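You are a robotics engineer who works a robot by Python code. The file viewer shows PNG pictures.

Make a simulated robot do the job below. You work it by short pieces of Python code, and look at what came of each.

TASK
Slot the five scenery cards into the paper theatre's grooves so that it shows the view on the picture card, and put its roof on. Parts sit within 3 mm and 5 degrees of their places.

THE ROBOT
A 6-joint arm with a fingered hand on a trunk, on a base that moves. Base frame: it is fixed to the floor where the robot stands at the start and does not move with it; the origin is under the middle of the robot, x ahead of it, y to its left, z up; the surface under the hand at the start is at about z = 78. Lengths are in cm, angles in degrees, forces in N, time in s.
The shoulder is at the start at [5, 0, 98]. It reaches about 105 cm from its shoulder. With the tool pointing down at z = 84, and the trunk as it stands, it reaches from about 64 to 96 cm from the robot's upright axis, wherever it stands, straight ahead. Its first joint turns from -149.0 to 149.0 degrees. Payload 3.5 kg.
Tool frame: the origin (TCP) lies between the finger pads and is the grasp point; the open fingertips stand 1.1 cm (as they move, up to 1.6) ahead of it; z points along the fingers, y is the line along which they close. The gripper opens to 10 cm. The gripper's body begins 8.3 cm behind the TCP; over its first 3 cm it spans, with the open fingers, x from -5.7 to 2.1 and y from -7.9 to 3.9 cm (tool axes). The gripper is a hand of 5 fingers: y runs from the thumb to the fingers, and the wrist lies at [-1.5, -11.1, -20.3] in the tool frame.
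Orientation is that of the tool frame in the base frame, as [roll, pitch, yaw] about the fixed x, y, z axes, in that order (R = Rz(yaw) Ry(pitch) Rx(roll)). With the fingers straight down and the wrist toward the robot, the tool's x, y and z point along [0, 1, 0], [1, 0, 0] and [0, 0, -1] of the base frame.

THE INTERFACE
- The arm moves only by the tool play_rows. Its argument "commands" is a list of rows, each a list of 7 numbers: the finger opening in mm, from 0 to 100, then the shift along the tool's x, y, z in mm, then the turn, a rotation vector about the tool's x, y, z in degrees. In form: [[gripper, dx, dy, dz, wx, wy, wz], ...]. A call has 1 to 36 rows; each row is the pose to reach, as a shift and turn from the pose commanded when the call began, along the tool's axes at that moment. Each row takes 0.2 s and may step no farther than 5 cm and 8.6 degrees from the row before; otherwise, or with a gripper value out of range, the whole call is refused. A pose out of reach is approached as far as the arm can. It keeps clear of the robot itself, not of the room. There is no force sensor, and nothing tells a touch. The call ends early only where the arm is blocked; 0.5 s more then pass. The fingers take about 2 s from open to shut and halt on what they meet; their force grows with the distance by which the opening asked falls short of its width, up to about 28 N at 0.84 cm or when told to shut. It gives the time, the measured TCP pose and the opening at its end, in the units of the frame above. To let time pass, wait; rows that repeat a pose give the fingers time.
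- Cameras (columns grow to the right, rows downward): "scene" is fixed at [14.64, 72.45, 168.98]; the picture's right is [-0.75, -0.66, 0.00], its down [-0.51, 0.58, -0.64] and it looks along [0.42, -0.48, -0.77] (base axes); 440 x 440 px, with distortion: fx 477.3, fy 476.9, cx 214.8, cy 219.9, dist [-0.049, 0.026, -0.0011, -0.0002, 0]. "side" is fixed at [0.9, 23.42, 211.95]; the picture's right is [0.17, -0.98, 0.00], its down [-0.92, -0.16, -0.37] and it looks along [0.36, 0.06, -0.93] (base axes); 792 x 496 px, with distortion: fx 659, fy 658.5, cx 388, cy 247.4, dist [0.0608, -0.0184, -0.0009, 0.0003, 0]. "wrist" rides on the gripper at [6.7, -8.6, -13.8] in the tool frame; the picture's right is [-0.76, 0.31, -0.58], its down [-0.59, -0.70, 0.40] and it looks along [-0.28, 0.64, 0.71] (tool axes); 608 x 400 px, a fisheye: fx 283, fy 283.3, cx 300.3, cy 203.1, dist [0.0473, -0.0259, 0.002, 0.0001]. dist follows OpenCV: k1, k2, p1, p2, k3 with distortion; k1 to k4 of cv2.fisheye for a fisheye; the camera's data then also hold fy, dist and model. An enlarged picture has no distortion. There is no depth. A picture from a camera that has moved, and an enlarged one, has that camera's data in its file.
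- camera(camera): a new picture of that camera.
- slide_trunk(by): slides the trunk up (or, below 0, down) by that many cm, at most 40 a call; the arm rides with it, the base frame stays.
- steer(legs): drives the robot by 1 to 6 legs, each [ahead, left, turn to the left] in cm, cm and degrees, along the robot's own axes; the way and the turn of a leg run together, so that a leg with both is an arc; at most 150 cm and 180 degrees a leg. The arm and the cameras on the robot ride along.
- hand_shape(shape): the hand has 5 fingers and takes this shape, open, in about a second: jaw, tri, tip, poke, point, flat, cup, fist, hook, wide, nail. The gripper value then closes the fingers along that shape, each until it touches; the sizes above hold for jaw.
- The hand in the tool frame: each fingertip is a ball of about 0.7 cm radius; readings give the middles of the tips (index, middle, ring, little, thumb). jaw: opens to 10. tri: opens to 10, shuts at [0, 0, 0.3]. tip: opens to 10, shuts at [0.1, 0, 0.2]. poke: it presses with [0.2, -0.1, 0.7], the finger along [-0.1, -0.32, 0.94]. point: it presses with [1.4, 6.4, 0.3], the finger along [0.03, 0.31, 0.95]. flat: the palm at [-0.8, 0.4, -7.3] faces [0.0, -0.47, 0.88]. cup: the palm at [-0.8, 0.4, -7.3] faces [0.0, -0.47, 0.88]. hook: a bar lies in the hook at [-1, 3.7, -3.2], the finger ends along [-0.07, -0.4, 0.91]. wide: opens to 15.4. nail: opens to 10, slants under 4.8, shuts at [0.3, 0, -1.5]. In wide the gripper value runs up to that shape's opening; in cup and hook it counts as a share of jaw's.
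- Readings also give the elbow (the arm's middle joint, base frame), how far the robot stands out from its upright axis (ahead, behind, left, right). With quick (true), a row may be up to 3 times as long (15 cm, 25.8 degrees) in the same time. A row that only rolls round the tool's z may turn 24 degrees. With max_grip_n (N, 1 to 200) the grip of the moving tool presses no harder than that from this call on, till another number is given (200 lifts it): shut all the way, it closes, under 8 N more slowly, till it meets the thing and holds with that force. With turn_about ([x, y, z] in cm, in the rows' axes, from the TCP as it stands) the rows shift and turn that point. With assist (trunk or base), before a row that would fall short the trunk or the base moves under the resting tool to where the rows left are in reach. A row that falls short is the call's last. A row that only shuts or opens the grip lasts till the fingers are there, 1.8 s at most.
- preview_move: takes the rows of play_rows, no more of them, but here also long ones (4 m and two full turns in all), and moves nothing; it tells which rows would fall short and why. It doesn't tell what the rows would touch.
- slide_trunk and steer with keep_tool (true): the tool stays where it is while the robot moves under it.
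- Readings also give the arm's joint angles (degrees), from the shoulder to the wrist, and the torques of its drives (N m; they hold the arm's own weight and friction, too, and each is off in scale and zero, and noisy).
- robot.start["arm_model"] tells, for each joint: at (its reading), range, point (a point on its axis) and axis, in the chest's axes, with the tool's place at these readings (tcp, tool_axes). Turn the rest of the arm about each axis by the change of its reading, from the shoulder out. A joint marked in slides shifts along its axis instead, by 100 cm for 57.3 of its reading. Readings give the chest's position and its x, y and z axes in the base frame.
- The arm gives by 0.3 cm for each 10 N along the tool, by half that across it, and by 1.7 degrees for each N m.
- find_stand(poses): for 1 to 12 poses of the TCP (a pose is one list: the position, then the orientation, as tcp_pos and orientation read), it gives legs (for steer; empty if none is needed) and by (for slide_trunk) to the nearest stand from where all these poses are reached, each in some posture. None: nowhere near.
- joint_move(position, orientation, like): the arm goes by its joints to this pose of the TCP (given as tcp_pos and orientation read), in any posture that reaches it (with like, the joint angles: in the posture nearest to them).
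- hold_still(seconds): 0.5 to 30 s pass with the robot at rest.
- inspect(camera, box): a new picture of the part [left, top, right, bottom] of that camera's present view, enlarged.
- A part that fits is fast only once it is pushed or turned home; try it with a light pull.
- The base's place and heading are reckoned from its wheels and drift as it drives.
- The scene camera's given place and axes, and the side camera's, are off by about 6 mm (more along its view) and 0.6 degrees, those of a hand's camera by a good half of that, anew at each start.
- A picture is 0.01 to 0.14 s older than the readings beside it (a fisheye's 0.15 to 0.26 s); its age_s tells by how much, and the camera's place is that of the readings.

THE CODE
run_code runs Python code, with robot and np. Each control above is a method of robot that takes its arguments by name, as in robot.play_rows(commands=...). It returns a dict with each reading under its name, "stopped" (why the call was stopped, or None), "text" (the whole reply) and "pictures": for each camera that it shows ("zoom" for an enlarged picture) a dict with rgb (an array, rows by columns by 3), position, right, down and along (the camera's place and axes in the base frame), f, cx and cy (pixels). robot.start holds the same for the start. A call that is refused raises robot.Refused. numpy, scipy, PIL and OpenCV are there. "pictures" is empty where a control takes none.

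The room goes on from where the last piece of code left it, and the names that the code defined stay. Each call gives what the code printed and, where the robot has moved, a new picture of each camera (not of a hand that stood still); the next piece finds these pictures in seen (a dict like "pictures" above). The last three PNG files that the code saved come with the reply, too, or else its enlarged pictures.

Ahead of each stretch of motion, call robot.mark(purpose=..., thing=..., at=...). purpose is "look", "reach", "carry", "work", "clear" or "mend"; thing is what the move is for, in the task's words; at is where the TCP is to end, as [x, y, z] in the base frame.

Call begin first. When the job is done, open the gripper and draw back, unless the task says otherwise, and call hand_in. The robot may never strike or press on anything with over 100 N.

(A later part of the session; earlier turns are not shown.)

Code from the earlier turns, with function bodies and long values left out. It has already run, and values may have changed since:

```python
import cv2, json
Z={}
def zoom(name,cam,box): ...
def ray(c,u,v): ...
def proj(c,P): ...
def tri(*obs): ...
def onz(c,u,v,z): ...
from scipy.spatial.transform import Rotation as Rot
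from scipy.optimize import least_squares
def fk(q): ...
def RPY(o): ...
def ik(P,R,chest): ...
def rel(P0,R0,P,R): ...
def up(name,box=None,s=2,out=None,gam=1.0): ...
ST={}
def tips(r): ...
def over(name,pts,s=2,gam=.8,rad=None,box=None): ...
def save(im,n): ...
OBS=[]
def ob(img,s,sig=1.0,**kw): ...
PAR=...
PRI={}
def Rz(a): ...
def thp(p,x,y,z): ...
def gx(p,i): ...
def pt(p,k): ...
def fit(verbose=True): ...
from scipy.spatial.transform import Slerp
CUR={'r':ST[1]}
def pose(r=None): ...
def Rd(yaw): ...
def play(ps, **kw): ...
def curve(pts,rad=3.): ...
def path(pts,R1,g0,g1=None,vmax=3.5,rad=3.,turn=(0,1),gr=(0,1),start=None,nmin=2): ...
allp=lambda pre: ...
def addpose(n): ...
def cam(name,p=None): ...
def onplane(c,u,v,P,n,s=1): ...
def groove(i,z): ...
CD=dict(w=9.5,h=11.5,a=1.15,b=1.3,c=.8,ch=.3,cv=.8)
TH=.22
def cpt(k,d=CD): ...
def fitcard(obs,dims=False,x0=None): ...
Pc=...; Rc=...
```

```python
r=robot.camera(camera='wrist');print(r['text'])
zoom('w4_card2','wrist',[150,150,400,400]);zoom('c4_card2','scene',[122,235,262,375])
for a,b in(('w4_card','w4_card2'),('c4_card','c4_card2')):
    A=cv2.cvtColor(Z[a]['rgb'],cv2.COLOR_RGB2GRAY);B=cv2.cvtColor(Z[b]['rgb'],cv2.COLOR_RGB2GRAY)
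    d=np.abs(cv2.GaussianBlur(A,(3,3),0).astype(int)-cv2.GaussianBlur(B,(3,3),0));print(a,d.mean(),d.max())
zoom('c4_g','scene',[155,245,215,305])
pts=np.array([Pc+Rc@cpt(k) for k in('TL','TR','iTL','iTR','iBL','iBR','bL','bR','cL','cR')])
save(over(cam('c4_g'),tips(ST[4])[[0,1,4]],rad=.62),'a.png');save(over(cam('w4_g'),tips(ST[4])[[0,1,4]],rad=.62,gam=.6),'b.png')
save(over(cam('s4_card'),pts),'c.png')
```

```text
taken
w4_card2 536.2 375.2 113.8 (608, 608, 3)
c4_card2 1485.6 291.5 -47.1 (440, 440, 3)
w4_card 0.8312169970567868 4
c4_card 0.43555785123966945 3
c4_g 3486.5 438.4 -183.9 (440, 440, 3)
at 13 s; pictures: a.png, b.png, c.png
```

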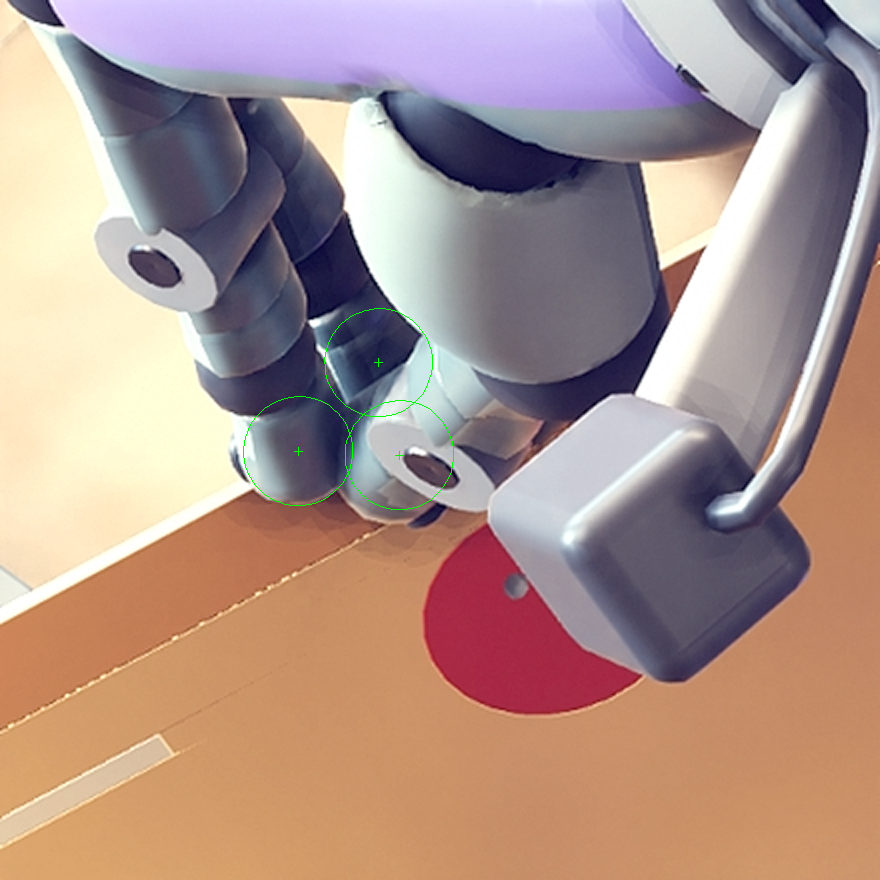

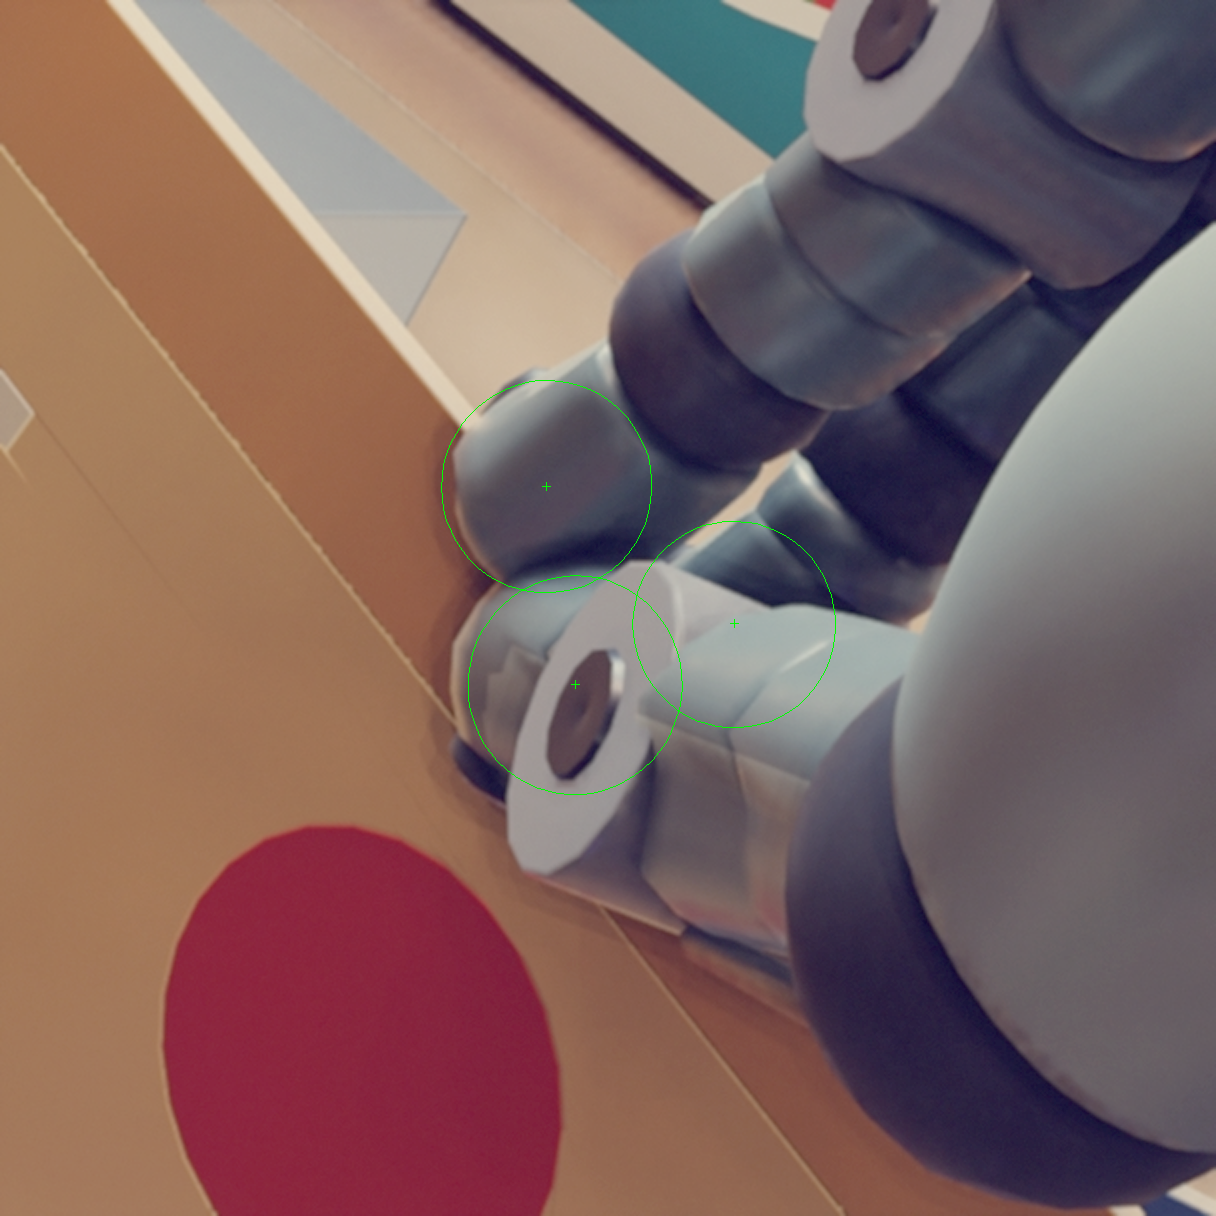

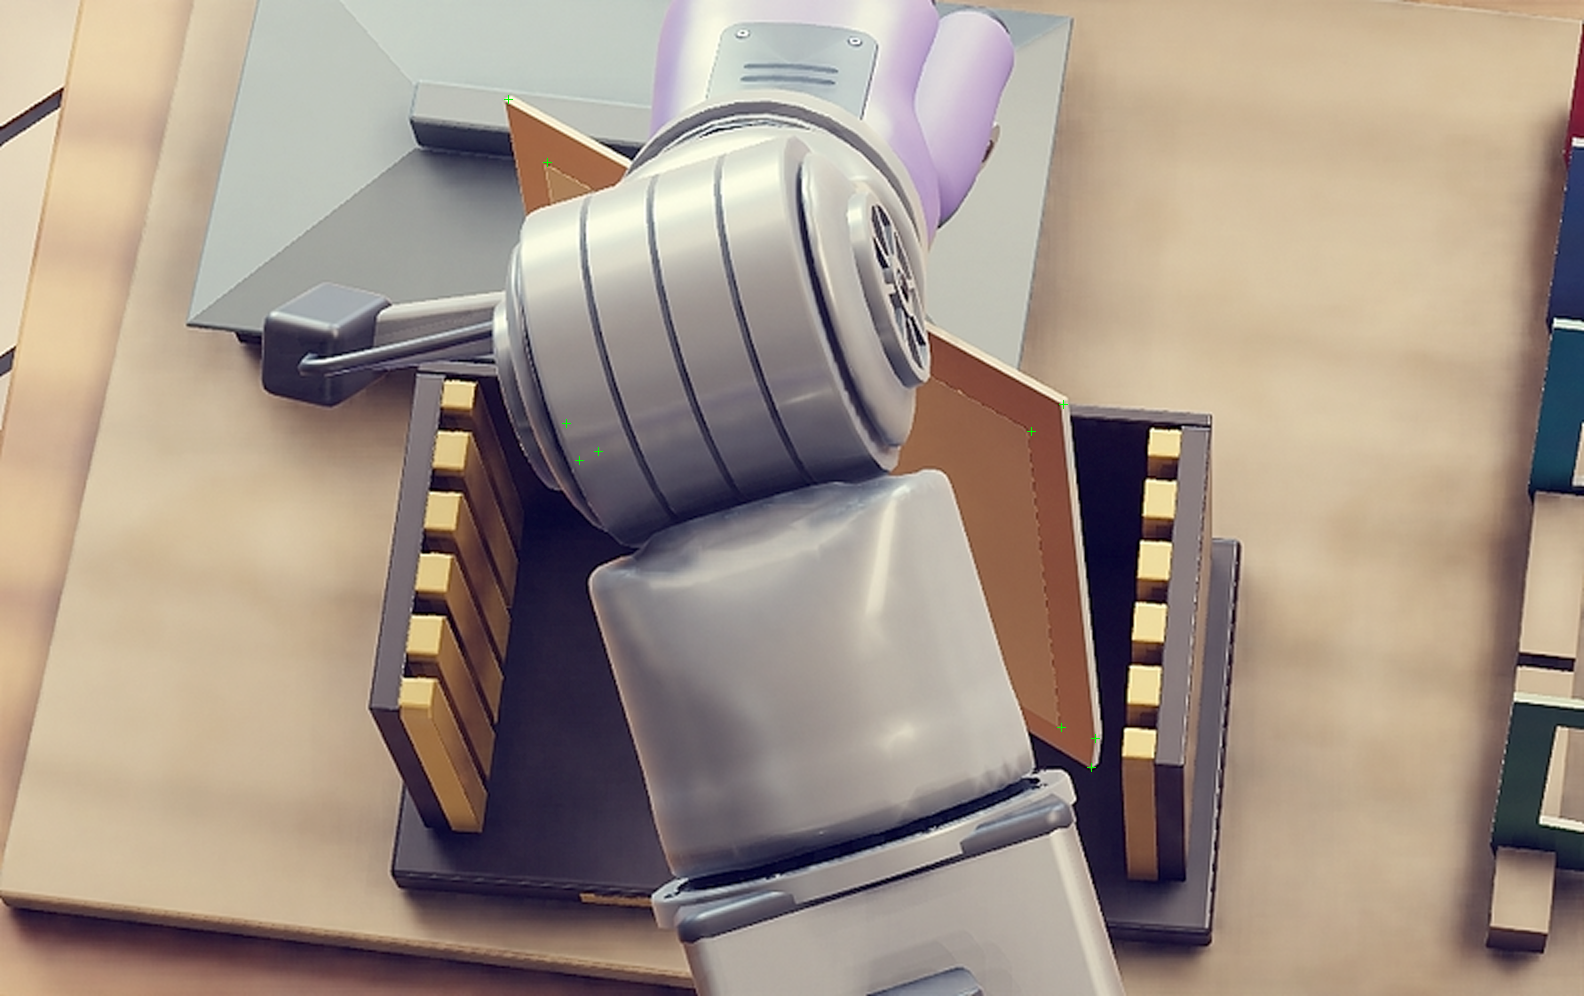

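```python
def toth(P): return (np.atleast_2d(P)-[PAR['th_x'],PAR['th_y'],0])@Rz(PAR['th_a'])
a,b=toth([Pc+Rc@cpt('TL'),Pc+Rc@cpt('cL')]);t=(PAR['th_z']-a[2])/(b[2]-a[2]);print('left edge at wall-top height',a+t*(b-a),'back wall inner',PAR['th_b']-.36)
zoom('s4_th','side',[270,232,402,315]);zoom('s4_rack','side',[410,175,550,330])
def blend(a,b):
    A=cv2.cvtColor(Z[a]['rgb'],cv2.COLOR_RGB2GRAY);B=cv2.cvtColor(Z[b]['rgb'],cv2.COLOR_RGB2GRAY);return np.dstack([A,B,B])
save(np.vstack([blend('s_th2','s4_th'),blend('s_rack','s4_rack')]),'a.png')
P,R=pose()
def target(Pc,Rc,i,zb,P=None,R=None):
    if P is None: P,R=pose()
    Rt=Rz(PAR['th_a']);Pt=groove(i,zb+CD['h']);D=Rt@Rc.T
    return Pt+D@(P-Pc),D@R
Pt,Rt=target(Pc,Rc,0,91.6);print(Pt,Rot.from_matrix(Rt).as_euler('xyz',degrees=True))
ch=np.array(ST[4]['chest position'])
print(ik(Pt,Rt,ch),ik(Pt-[0,0,11],Rt,ch))
print(robot.preview_move(commands=[[0]+rel(P,R,Pt,Rt),[0]+rel(P,R,Pt-[0,0,11],Rt)])['text'])
print(ST[4]['text'])
```

```text
left edge at wall-top height [ 4.38  6.61 90.34] back wall inner 4.651768024961992
s4_th 3952.2 707.1 92.4 (498, 792, 3)
s4_rack 2118.8 101.1 232.5 (498, 792, 3)
[ 46.85  41.84 103.91] [152.75  -5.16 134.15]
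(array([-16.19, 109.54,   0.  ,   4.29,  34.33, -54.05, -30.41]), np.float64(4.3752218393612166e-26)) (array([-16.18,  98.23,   0.  ,   2.77,  40.2 , -45.03, -39.41]), np.float64(1.6034039086994177e-19))
every row is in reach
fingertips at the last pose, as now bent (base frame): [[46.6, 42.6, 93.0], [47.8, 41.6, 92.7], [45.7, 36.9, 96.6], [46.3, 36.1, 97.3], [46.6, 41.7, 92.3]]
time: 12.6
tcp_pos: [47.44, 42.37, 102.92]
orientation: [-179.9, -0.1, 95.9]
grip_width: 0.0
shape: tri
fingertips: [[0.82, 0.34, 0.18], [-0.77, 0.44, 0.38], [-2.36, -1.93, -5.48], [-3.28, -1.73, -6.29], [0.12, -0.57, 0.31]]
joint angles: [-28.3, 113.9, 0.0, 9.1, -13.6, -78.7, 20.8]
joint torques: [-1.01, 18.9, 0.29, 8.51, -0.09, 0.92, -0.13]
elbow: [26.76, 35.4, 119.85]
joints allow a turn about the tool's z of: [70.0, -70.0]
trunk travel left (down, up): [-47.5, 23.5]
robot x, y, heading: [-21.49, 12.09, -0.3]
stands out: [73.3, 34.5, 37.9, 31.3]
chest position: [-20.18, 12.09, 98.02]
chest axes: [[0.9999, -0.0029, -0.0134], [0.0029, 1.0, -0.0013], [0.0134, 0.0013, 0.9999]]
at 13 s; pictures: scene, wrist, side, a.png
```

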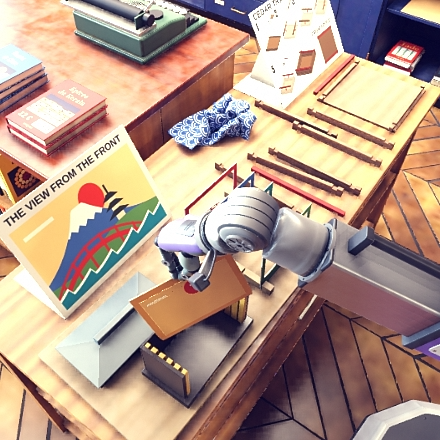

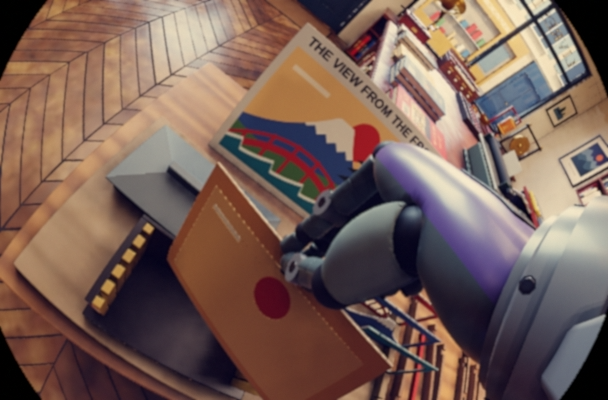

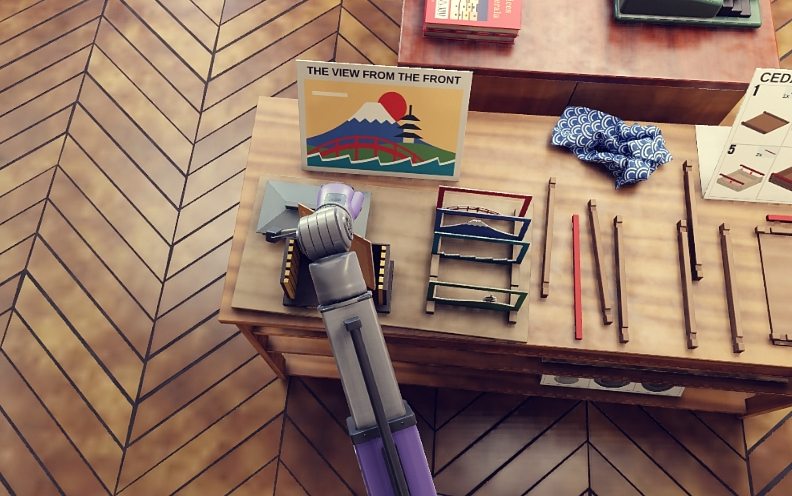

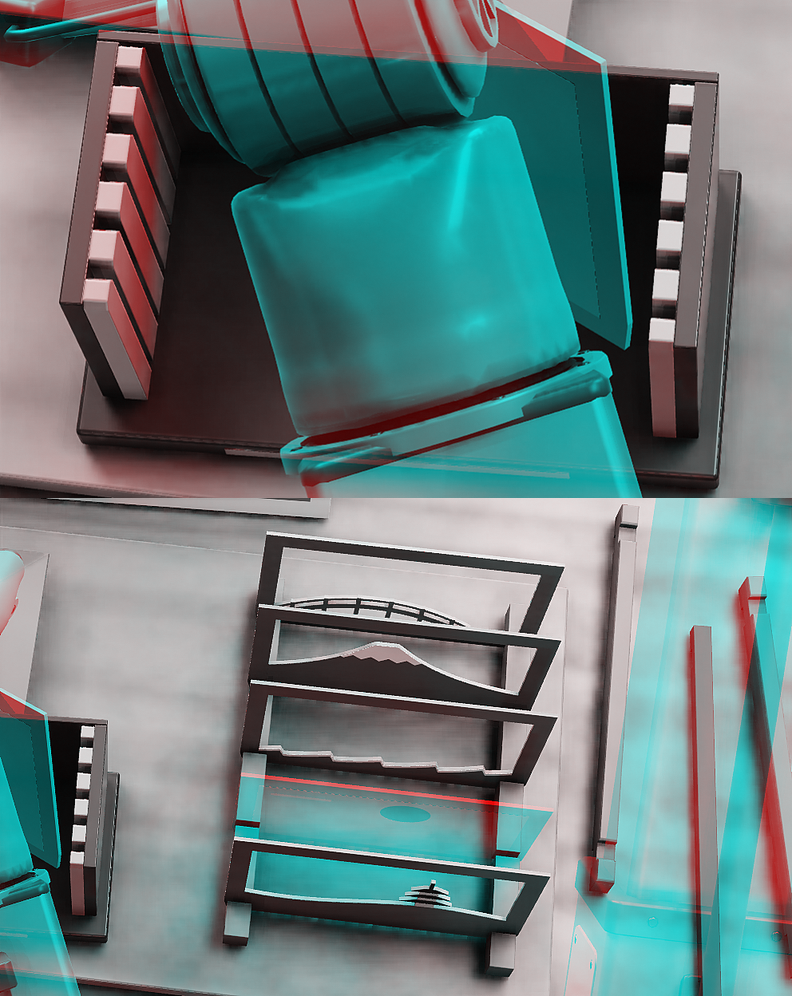

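```python
r=robot.hold_still(seconds=0.5);print(r['text'])
zoom('w4_g2','wrist',[245,200,345,310]);zoom('w4_card3','wrist',[150,150,400,400])
def shift(a,b,u,v,h=30):
    A=cv2.cvtColor(Z[a]['rgb'],cv2.COLOR_RGB2GRAY);B=cv2.cvtColor(Z[b]['rgb'],cv2.COLOR_RGB2GRAY)
    p=np.array([[[u,v]]],np.float32);q,st,_=cv2.calcOpticalFlowPyrLK(A,B,p,None,winSize=(h,h),maxLevel=2);return (q-p)[0,0]
print([shift('w4_card','w4_card3',*p) for p in((214,36),(574,472),(103,229),(258,186),(330,590))],shift('w4_g','w4_g2',160,415,61))
save(np.hstack([blend('w4_g','w4_g2'),blend('w4_card','w4_card3')]),'a.png')
```

```text
time: 13.1
tcp_pos: [47.43, 42.37, 102.92]
orientation: [-179.9, -0.1, 95.9]
grip_width: 0.0
shape: tri
fingertips: [[0.82, 0.34, 0.18], [-0.77, 0.44, 0.38], [-2.36, -1.93, -5.48], [-3.28, -1.73, -6.29], [0.12, -0.57, 0.31]]
joint angles: [-28.3, 113.9, 0.0, 9.1, -13.6, -78.7, 20.8]
joint torques: [-1.0, 18.72, 0.22, 8.75, -0.1, 0.88, -0.13]
elbow: [26.76, 35.4, 119.85]
trunk travel left (down, up): [-47.5, 23.5]
robot x, y, heading: [-21.49, 12.09, -0.3]
stands out: [73.3, 34.5, 37.9, 31.3]
chest position: [-20.18, 12.09, 98.02]
chest axes: [[0.9999, -0.0029, -0.0134], [0.0029, 1.0, -0.0013], [0.0134, 0.0013, 0.9999]]
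w4_g2 1484.6 333.6 16.6 (608, 608, 3)
w4_card3 536.2 375.2 113.8 (608, 608, 3)
[array([-1.33, -0.63], dtype=float32), array([1.34, 0.09], dtype=float32), array([-0.91,  0.36], dtype=float32), array([-0.84,  0.12], dtype=float32), array([ 0.25, -0.81], dtype=float32)] [-1.44 -0.07]
at 13 s; pictures: scene, wrist, side, a.png
```

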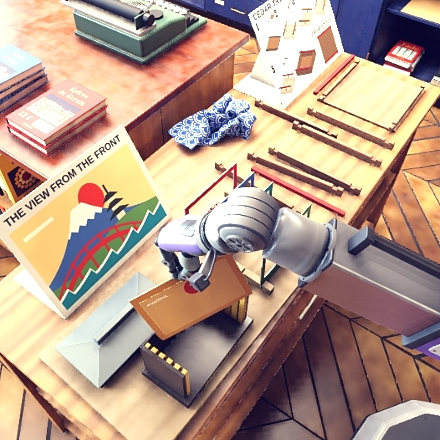

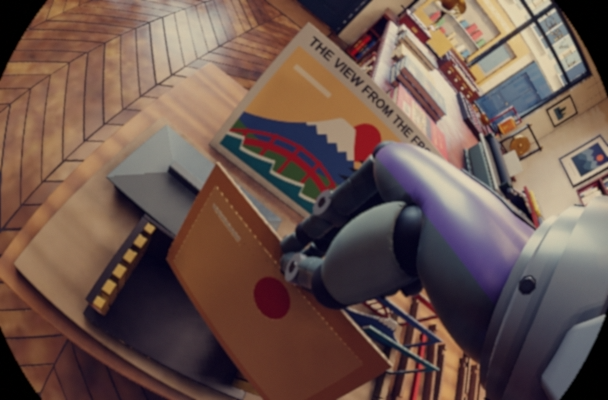

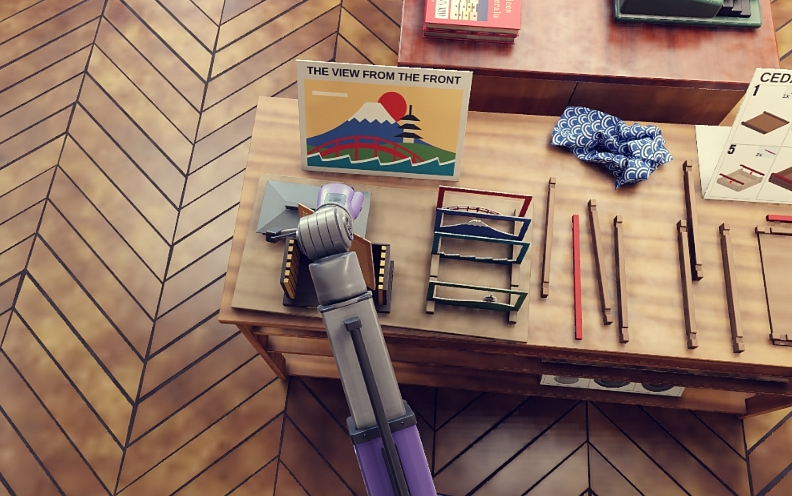

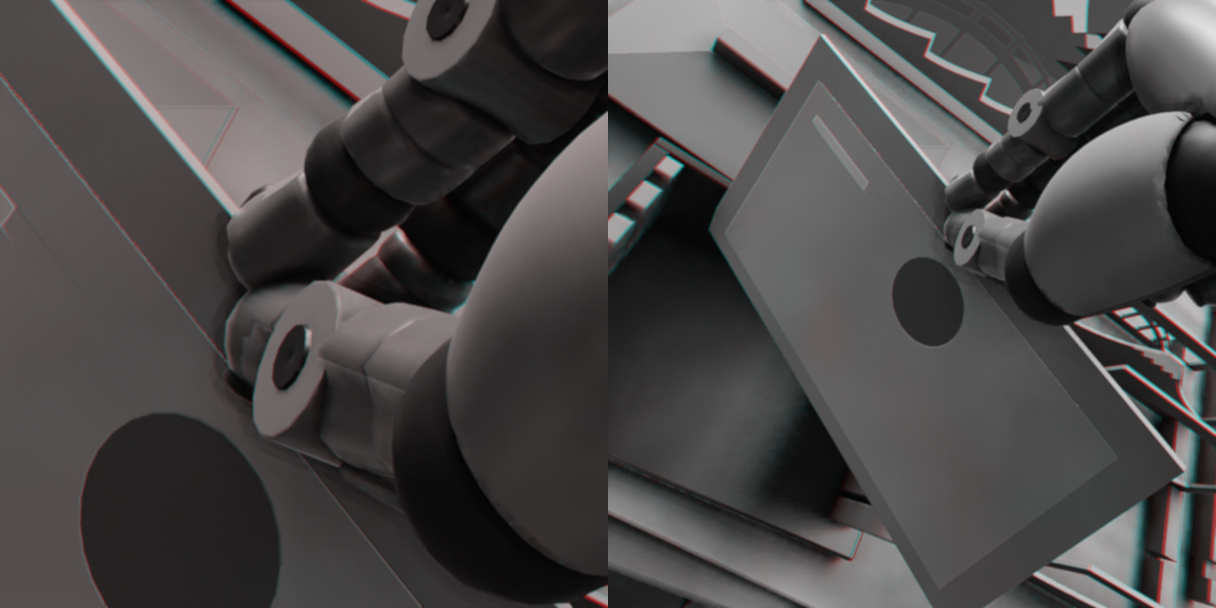

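```python
ST[5]=r;CUR['r']=r
zoom('w5_card','wrist',[150,150,400,400]);zoom('w5_th','wrist',[70,110,230,340]);zoom('c5_card','scene',[122,235,262,375]);zoom('s5_card','side',[265,190,405,320])
NEW=[]
for o in OBS:
    if o[0].startswith('w4_'):
        n=o[0].replace('w4','w5');d=shift(o[0],n,o[2],o[3],17);NEW.append((n,o[1],o[2]+d[0],o[3]+d[1],o[4]));print(o[1],d,end='; ')
OBS[:]=[o for o in OBS if not o[0].startswith('w4_')]+NEW
for i in range(6): PAR.pop(f'n4_{i}');PRI.pop(f'n4_{i}');PRI[f'n2_{i}']=(0,.08 if i<3 else .1)
addpose(5);fit()
old=[('w4_card',2,dict(TL=(427,70),TR=(1149,946),iTL=(424,161),iTR=(1020,916),iBL=(235,466),iBR=(661,1181),bL=(203,458),cL=(217,418))),
('c4_card',3,dict(TL=(73,624),iTL=(169,641),iTR=(968,216),iBL=(413,944),iBR=(1167,545),bL=(390,990),bR=(1226,547),cL=(350,960),cR=(1215,505))),
('s4_card',2,dict(TL=(506,101),iTL=(548,164),TR=(1063,404),bR=(1090,768),cR=(1095,738),iTR=(1033,433),iBR=(1062,725)))]
new=[]
for n,s,dd in old:
    m=n.replace('4','5');new.append((m,s,{k:np.array(uv)+s*shift(n,m,uv[0]/s,uv[1]/s,11) for k,uv in dd.items()}))
Pc,Rc=fitcard(new,True)
print('tips in card frame\n',(tips(ST[5])-Pc)@Rc)
a,b=toth([Pc+Rc@cpt('TL'),Pc+Rc@cpt('cL')]);t=(PAR['th_z']-a[2])/(b[2]-a[2]);print('left edge at wall-top height',a+t*(b-a))
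save(over(cam('w5_card'),[Pc+Rc@cpt(k) for k in('TL','TR','iTL','iTR','iBL','iBR','bL','bR','cL','cR')]),'a.png')
```

```text
w5_card 536.2 375.2 113.8 (608, 608, 3)
w5_th 546.6 685.2 237.2 (608, 608, 3)
c5_card 1485.6 291.5 -47.1 (440, 440, 3)
s5_card 2525.4 598.5 219.9 (498, 792, 3)
rf_BL [1.75 0.08]; rf_FL [ 2.49 -0.06]; rf_rFL [ 2.3  -0.16]; rf_rBL [2.07 0.41]; th_BL [ 2.53 -0.32]; th_FL [3.44 0.01]; th_bFL [2.76 0.29]; th_pL5f [3.11 0.78]; th_BL [ 2.64 -0.17]; th_bFR [3.03 0.94]; rf_BR [2.46 0.63]; rms 0.7042634340034579
th_x=43.97(0.08)  th_y=42.05(0.06)  th_a=5.85(0.12)  th_z=90.44(0.11)  th_w=10.39(0.02)  th_wi=9.67(0.03)  th_f=-4.63(0.03)  th_b=5.01(0.03)  th_z0=80.43(0.13)  th_bw=11.15(0.03)  th_bf=-5.99(0.03)  th_bb=5.35(0.03)  th_pw=8.86(0.03)  th_p=1.71(0.01)  th_g=0.36(0.02)  th_g0=0.00(0.00)  th_pf=-4.67(0.03)  rf_x=57.99(0.10)  rf_y=50.23(0.07)  rf_a=2.83(0.13)  rf_z=82.00(0.14)  rf_w=11.67(0.03)  rf_d=6.29(0.02)  rf_rw=5.98(0.02)  rf_rd=0.59(0.01)  rf_rz=84.92(0.13)  cw=9.48(0.02)  cz=91.21(0.10)  ca=3.00(1.00)  red_x=64.70(0.08)  red_y=14.93(0.07)  red_a=3.16(0.17)  blue_x=59.55(0.07)  blue_y=14.65(0.07)  blue_a=3.12(0.17)  teal_x=54.30(0.06)  teal_y=14.37(0.06)  teal_a=3.00(0.16)  sky_x=48.11(0.06)  sky_y=14.04(0.06)  sky_a=3.11(0.15)  green_x=43.97(0.05)  green_y=13.81(0.07)  green_a=3.08(0.15)  c0=0.46(0.18)  c1=-0.79(0.15)  c2=-0.58(0.18)  c3=0.03(0.09)  c4=0.54(0.11)  c5=-0.39(0.10)  s0=-0.18(0.22)  s1=-0.25(0.23)  s2=-0.02(0.23)  s3=0.22(0.10)  s4=-0.18(0.09)  s5=-0.14(0.11)  w0=-0.03(0.05)  w1=-0.08(0.06)  w2=-0.10(0.09)  w3=0.01(0.11)  w4=-0.03(0.10)  w5=0.08(0.11)  n1_0=0.01(0.04)  n1_1=-0.00(0.03)  n1_2=0.01(0.04)  n1_3=0.01(0.06)  n1_4=0.06(0.07)  n1_5=-0.00(0.06)  n2_0=-0.03(0.05)  n2_1=-0.02(0.05)  n2_2=-0.04(0.05)  n2_3=-0.00(0.08)  n2_4=-0.06(0.08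)  n2_5=-0.04(0.07)  n5_0=-0.01(0.04)  n5_1=0.00(0.04)  n5_2=-0.00(0.04)  n5_3=-0.01(0.07)  n5_4=-0.02(0.07)  n5_5=0.03(0.07)
('c_thR', 'th_bFR') [ 0.84 -2.05]
('w1_th', 'th_wFR') [ 4.23 -0.84]
('s_roof', 'rf_rFR') [-2.07  1.7 ]
{'w': 9.5, 'h': 11.696434455199642, 'a': 1.1843195970489442, 'b': 1.3941346353240662, 'c': 0.8010884065251452, 'ch': 0.24385941695078275, 'cv': 1.1853796517789217}
card [ 47.85  42.44 102.02 -21.39  18.31 -34.48] rms 0.45385442122701153
tips in card frame
 [[-0.78  0.33  0.67]
 [ 0.34 -0.79  0.39]
 [-2.23 -5.29  4.35]
 [-1.77 -6.19  5.08]
 [-0.96 -0.64  0.07]]
left edge at wall-top height [ 4.39  6.67 90.44]
at 13 s; pictures: a.png
```

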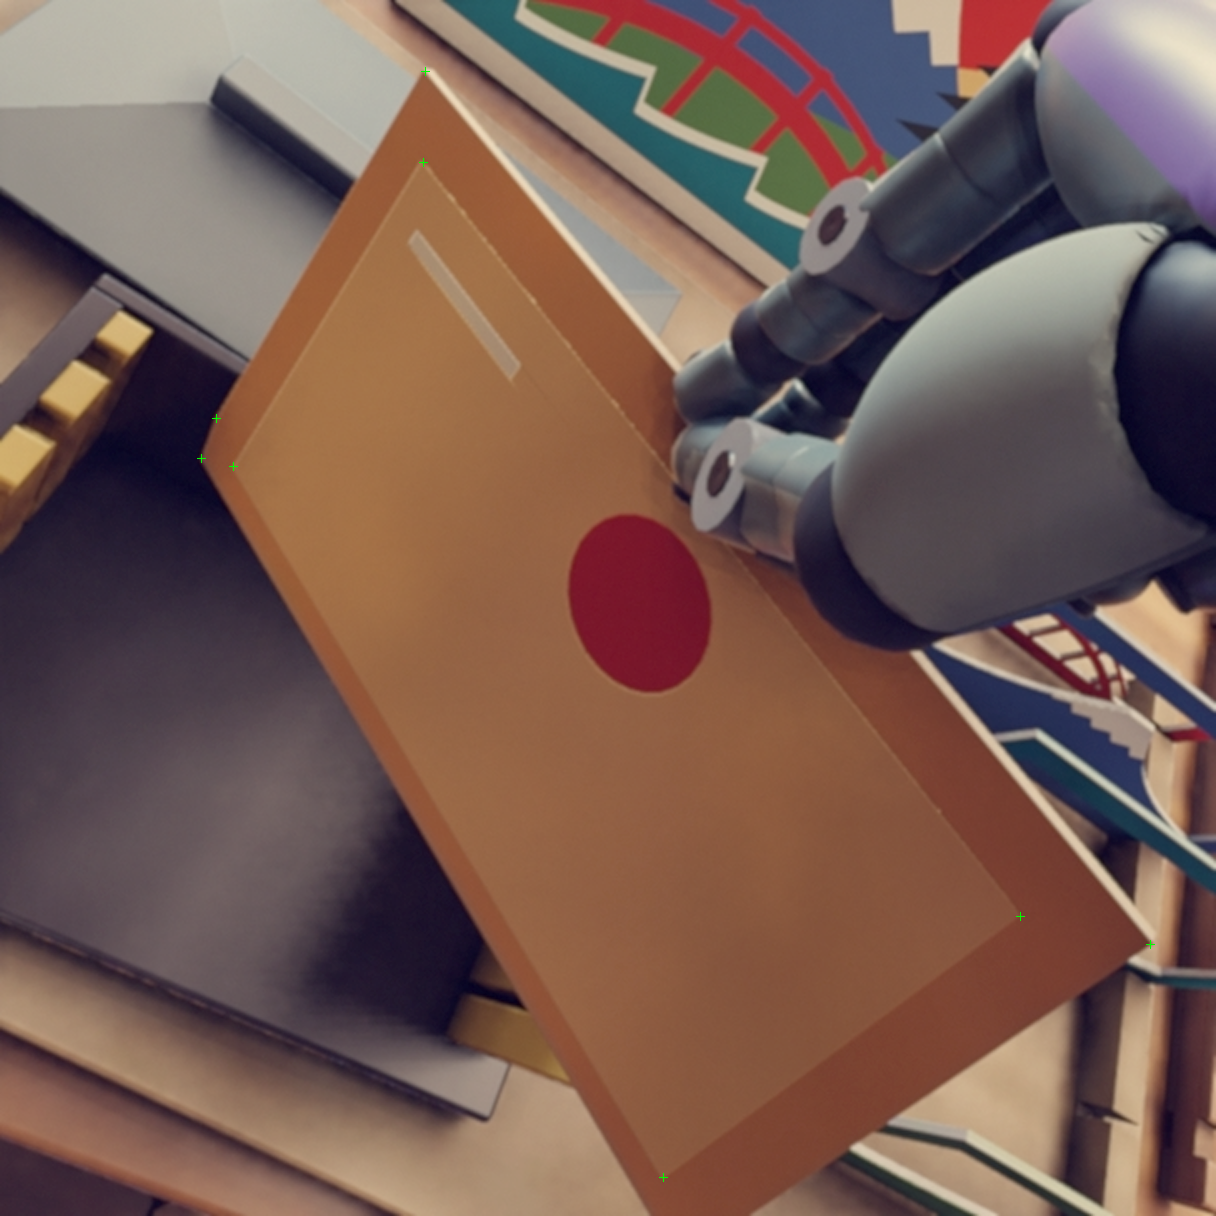

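```python
def cardpts(Pc,Rc):
    o=[cpt(k)+[TH/2,0,0] for k in('TL','cL','bL','bR','cR','TR')]
    q=np.concatenate([np.linspace(o[i],o[i+1],120) for i in range(5)])
    return Pc+q@Rc.T
def clear(Pc,Rc):
    q=toth(cardpts(Pc,Rc));p=PAR
    boxes=[([4.65,-p['th_w'],0],[p['th_b'],p['th_w'],p['th_z']]),([p['th_pf'],p['th_pw'],0],[p['th_b'],p['th_w'],p['th_z']]),([p['th_pf'],-p['th_w'],0],[p['th_b'],-p['th_pw'],p['th_z']])]
    return np.array([np.linalg.norm(np.maximum(0,np.maximum(np.array(a)-q,q-np.array(b))),axis=1).min() for a,b in boxes])
P,R=pose();Pt,Rt=target(Pc,Rc,0,91.6);sl=Slerp([0,1],Rot.from_matrix([R,Rt]))
for u in np.linspace(0,1,11):
    Ru=sl(u).as_matrix();Pu=P+(Pt-P)*u;D=Ru@R.T;pc=Pu+D@(Pc-P);rc=D@Rc
    print(round(u,1),clear(pc,rc),toth(pc+rc@cpt('bL'))[0],toth(pc+rc@cpt('bR'))[0],Rot.from_matrix(rc).as_euler('xyz',degrees=True))
```

```text
0.0 [0.15 2.25 4.35] [ 3.22  6.28 88.51] [-6.32 -8.24 94.92] [-21.39  18.31 -34.48]
0.1 [0.24 1.96 3.74] [ 3.37  6.56 88.76] [-5.49 -8.68 94.41] [-18.64  17.22 -30.03]
0.2 [0.34 1.68 3.24] [ 3.49  6.86 89.02] [-4.62 -9.04 93.93] [-16.    15.94 -25.67]
0.3 [0.44 1.4  2.8 ] [ 3.57  7.16 89.31] [-3.71 -9.34 93.49] [-13.49  14.47 -21.4 ]
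0.4 [0.56 1.13 2.42] [ 3.63  7.47 89.6 ] [-2.76 -9.56 93.08] [-11.12  12.82 -17.22]
0.5 [0.69 0.92 2.09] [ 3.66  7.77 89.91] [-1.78 -9.7  92.72] [ -8.89  11.02 -13.15]
0.6 [0.81 0.72 1.81] [ 3.65  8.08 90.23] [-0.78 -9.76 92.39] [-6.8   9.06 -9.18]
0.7 [0.93 0.51 1.58] [ 3.61  8.38 90.56] [ 0.23 -9.75 92.12] [-4.87  6.97 -5.29]
0.8 [1.1  0.49 1.4 ] [ 3.54  8.68 90.9 ] [ 1.26 -9.66 91.89] [-3.09  4.75 -1.5 ]
0.9 [1.36 0.8  1.26] [ 3.44  8.97 91.25] [ 2.28 -9.5  91.72] [-1.47  2.43  2.21]
1.0 [1.69 1.16 1.16] [ 3.31  9.26 91.6 ] [ 3.31 -9.26 91.6 ] [ 0.   -0.    5.85]
at 13 s; pictures: none, as the robot has not moved
```

```python
robot.mark(purpose='mend',thing='sky scenery card',at=list(Pt))
def seg(P1,R1,n,g=0,start=None):
    P0,R0=start or pose();sl=Slerp([0,1],Rot.from_matrix([R0,R1]))
    return [(g,P0+(np.array(P1)-P0)*u,sl(u).as_matrix()) for u in [(i/n)**2*(3-2*i/n) for i in range(1,n+1)]]
INH=(R.T@(Pc-P),R.T@Rc)
ps=seg(P+(Pt-P)*.33+[0,0,.15],sl(.33).as_matrix(),8);ps+=ps[-1:]
ST[6]=play(ps);print(ST[6]['fingertips'])
zoom('w6_card','wrist',[150,150,400,400])
save(blend('w5_card','w6_card'),'a.png')
```

```text
t 15.0 tcp [47.34, 42.06, 103.39] [171.7, -3.8, 108.1] grip 0.0 stopped None | aim [ 47.24  42.18 103.39] [171.51  -3.79 108.13]
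[[0.82, 0.34, 0.18], [-0.77, 0.44, 0.38], [-2.36, -1.93, -5.48], [-3.28, -1.73, -6.29], [0.12, -0.57, 0.31]]
w6_card 536.2 375.2 113.8 (608, 608, 3)
at 15 s; pictures: scene, wrist, side, a.png
```

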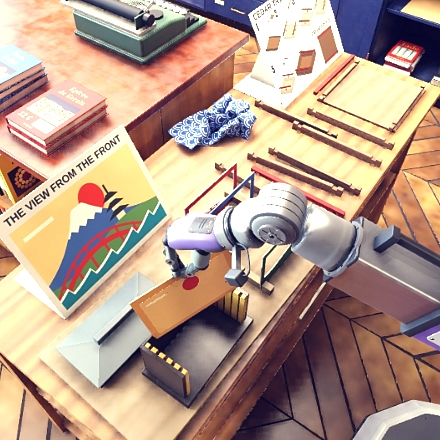

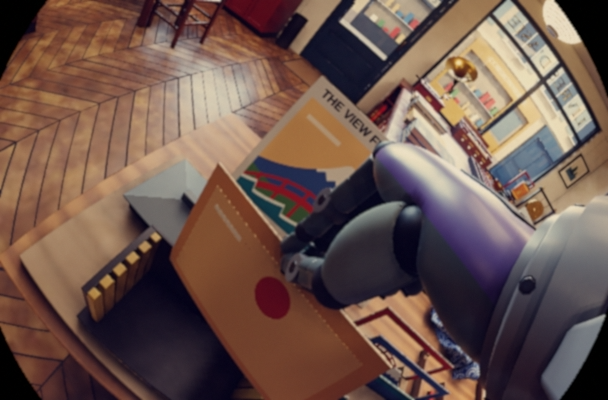

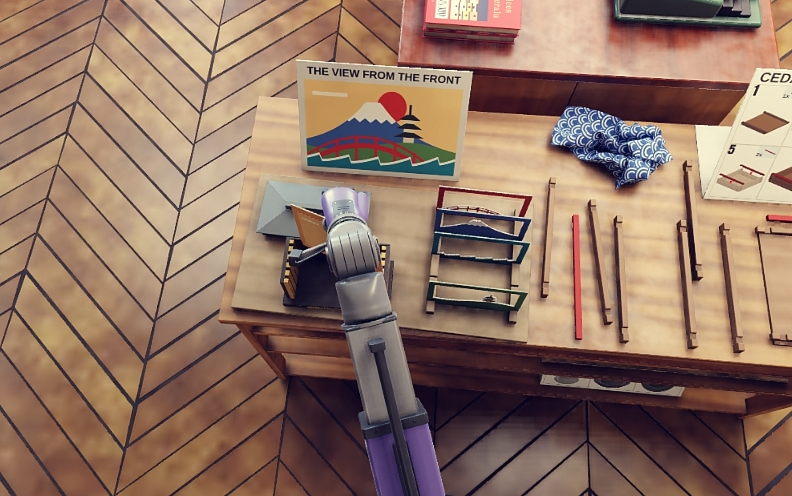

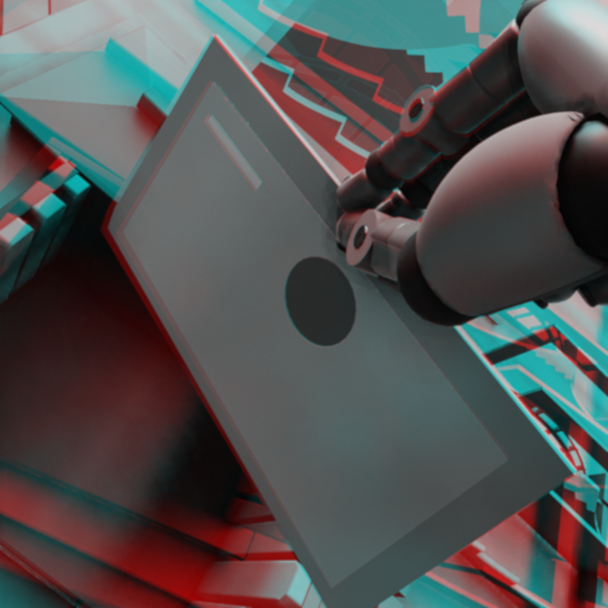

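```python
from scipy.ndimage import map_coordinates
def edgefit(names,Pc,Rc,ranges=(10,5,3),show=None,inner=False):
    cs=[cam(n) for n in names];ims=[cv2.GaussianBlur(c['rgb'].astype(np.float32),(0,0),.7) for c in cs]
    E=[('TL','TR',(0,0,-1)),('TL','cL',(0,-1,0)),('TR','cR',(0,1,0)),('bL','bR',(0,0,1))]
    if inner: E+=[('iTL','iTR',(0,0,1))]
    x=np.r_[Pc,0,0,0];R0=Rc
    def PR(x): return x[:3],Rot.from_rotvec(np.radians(x[3:])).as_matrix()@R0
    for rg in ranges:
        M=[];P_,R_=PR(x)
        for c,im in zip(cs,ims):
            L=[];U=[];N=[]
            for a,b,inn in E:
                loc=np.linspace(cpt(a),cpt(b),42)[1:-1];W=P_+loc@R_.T
                uv=proj(c,W);tg=proj(c,W+R_@(cpt(b)-cpt(a))*.01)-uv;tg/=np.linalg.norm(tg,axis=1)[:,None]
                n=np.stack([-tg[:,1],tg[:,0]],1);wi=((proj(c,W+R_@np.array(inn)*.75)-uv)*n).sum(1);n*=-np.sign(wi)[:,None];wi=np.abs(wi)
                for l,p,nn,w in zip(loc,uv,n,wi):
                    if w<4: continue
                    s=np.arange(-min(rg+2,max(w*.8,3)),rg+2.01,.25);q=p+s[:,None]*nn
                    if q.min()<1 or q[:,0].max()>im.shape[1]-2 or q[:,1].max()>im.shape[0]-2: continue
                    v=np.stack([map_coordinates(im[...,k],q.T[::-1],order=1) for k in range(3)],1)
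                    g=np.linalg.norm(np.gradient(v,axis=0),axis=1)*4
                    if g.max()<6: continue
                    pk=[i for i in range(2,len(g)-2) if g[i]>=g[i-1] and g[i]>g[i+1] and g[i]>.45*g.max()]
                    if not pk: continue
                    i=pk[0];j=slice(max(i-4,0),i+5);ww=np.maximum(g[j]-.7*g[i],0);so=(s[j]*ww).sum()/ww.sum()
                    L.append(l);U.append(p+so*nn);N.append(nn)
            M.append((c,np.array(L).reshape(-1,3),np.array(U).reshape(-1,2),np.array(N).reshape(-1,2)))
        def res(x):
            P_,R_=PR(x);return np.concatenate([((proj(c,P_+L@R_.T)-U)*N).sum(1) for c,L,U,N in M if len(L)])
        s=least_squares(res,x,loss='cauchy',f_scale=max(.6,rg/5));x=s.x
    P_,R_=PR(x);ok=np.abs(s.fun)<1.2
    print('edge pts',len(s.fun),'inliers',ok.sum(),'rms',round(float(np.sqrt((s.fun[ok]**2).mean())),2))
    if show:
        outs=[]
        for c,L,U,N in M:
            im=up(c,None,2,None,.7).copy()
            o=proj(c,P_+np.array([cpt(k) for k in('TL','cL','bL','bR','cR','TR')])@R_.T)*2+.5
            cv2.polylines(im,[np.round(o*16).astype(np.int32)],True,(0,255,0),1,cv2.LINE_AA,4)
            for u in U: cv2.circle(im,tuple(np.round(u*2+.5).astype(int)),2,(255,0,255),-1)
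            outs.append(im)
        for im,f in zip(outs,show): save(im,f)
    return P_,R_
def boxof(camn,pts,m=8):
    c=seen[camn];q=proj(c,pts);h,w=c['rgb'].shape[:2]
    return [int(max(0,q[:,0].min()-m)),int(max(0,q[:,1].min()-m)),int(min(w,q[:,0].max()+m)),int(min(h,q[:,1].max()+m))]
def report(Pc,Rc,i):
    g=gx(PAR,i);e=Rot.from_matrix(Rz(PAR['th_a']).T@Rc).as_euler('xyz',degrees=True)
    f=lambda k:toth(Pc+Rc@(cpt(k)+[TH/2,0,0]))[0]-[g,0,PAR['th_z']]
    print('vs groove: roll,pitch,yaw',e,'bL',f('bL'),'bR',f('bR'),'top',toth(Pc)[0]-[g,0,PAR['th_z']])
    print('tips in card',((tips(CUR['r'])-Pc)@Rc)[[0,1,4]].round(2).tolist())
P,R=pose();Pc,Rc=P+R@INH[0],R@INH[1]
zoom('c6_card','scene',[122,235,262,375])
Pc,Rc=edgefit(['w6_card','c6_card'],Pc,Rc,show=['a.png','b.png']);report(Pc,Rc,0)
print(Rot.from_matrix(INH[1].T@R.T@Rc).as_rotvec(degrees=True),R.T@(Pc-P)-INH[0])
```

```text
c6_card 1485.6 291.5 -47.1 (440, 440, 3)
edge pts 290 inliers 229 rms 0.63
vs groove: roll,pitch,yaw [-12.63  13.13 -26.32] bL [ 0.72  7.04 -1.01] bR [-6.47 -9.55  2.94] top [ 0.58 -0.11 12.08]
tips in card [[-0.87, 0.25, 0.68], [0.25, -0.87, 0.4], [-1.06, -0.73, 0.1]]
[ 0.31 -0.93 -0.5 ] [0.   0.12 0.06]
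at 15 s; pictures: a.png, b.png
```

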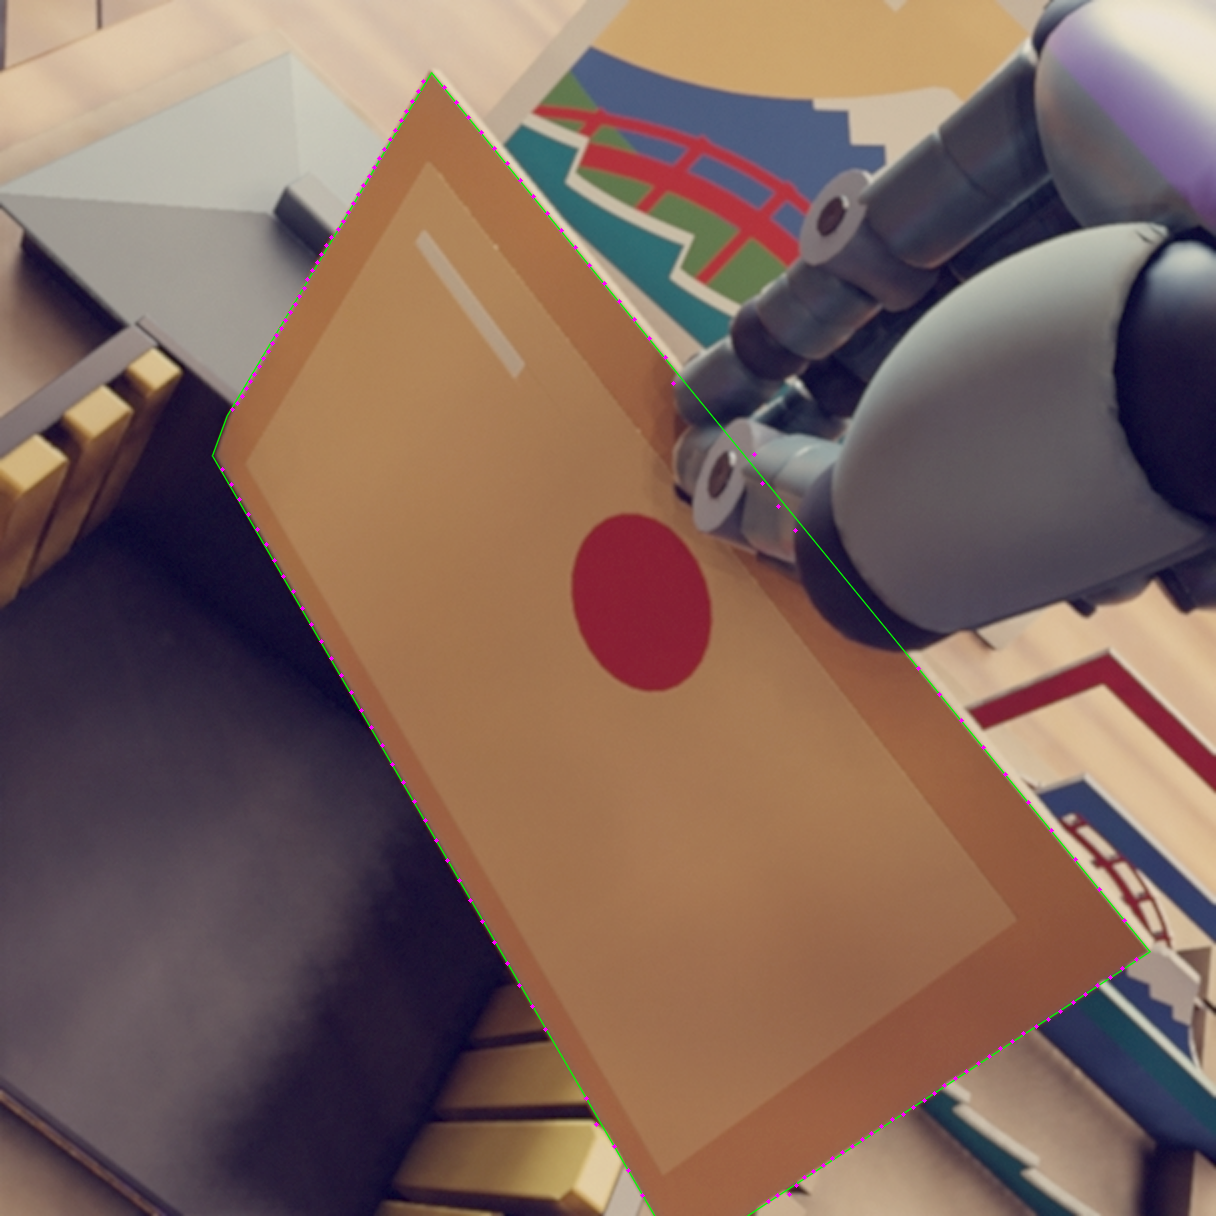

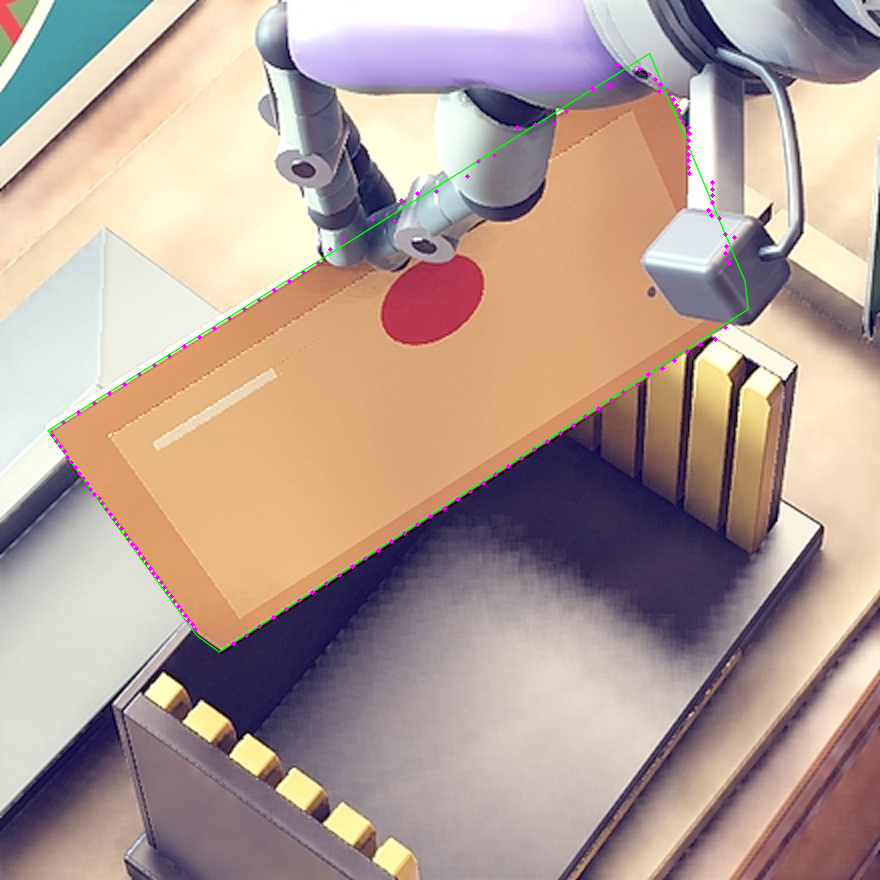

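```python
P,R=pose();INH=(R.T@(Pc-P),R.T@Rc)
Pt,Rt=target(Pc,Rc,0,91.6)
ps=seg(Pt,Rt,13);ex=Rz(PAR['th_a'])[:,0]
ps=[(g,p+(-1.0*ex+[0,0,.5])*np.sin(np.pi*(i+1)/13)**2,r_) for i,(g,p,r_) in enumerate(ps)]
for g,p,r_ in ps: print(clear(p+r_@INH[0],r_@INH[1]),end='')
ps+=ps[-1:]
ST[7]=play(ps);print(ST[7]['fingertips'])
zoom('w7_card','wrist',[150,150,400,400])
save(blend('w6_card','w7_card'),'a.png')
```

```text
[0.18 1.45 2.68][0.41 1.37 2.65][0.74 1.29 2.59][1.1  1.18 2.51][1.44 1.04 2.41][1.68 0.9  2.27][1.83 0.85 2.1 ][1.9  0.89 1.9 ][1.89 0.98 1.69][1.83 1.07 1.48][1.76 1.12 1.31][1.71 1.15 1.2 ][1.69 1.16 1.16]t 17.9 tcp [46.64, 41.77, 103.83] [153.4, -5.4, 134.5] grip 0.0 stopped None | aim [ 46.77  41.7  103.91] [153.58  -5.49 134.44]
[[0.82, 0.34, 0.18], [-0.9, 0.23, 0.4], [-2.36, -1.93, -5.48], [-3.28, -1.73, -6.29], [0.13, -0.44, 0.21]]
w7_card 536.2 375.2 113.8 (608, 608, 3)
at 18 s; pictures: scene, wrist, side, a.png
```

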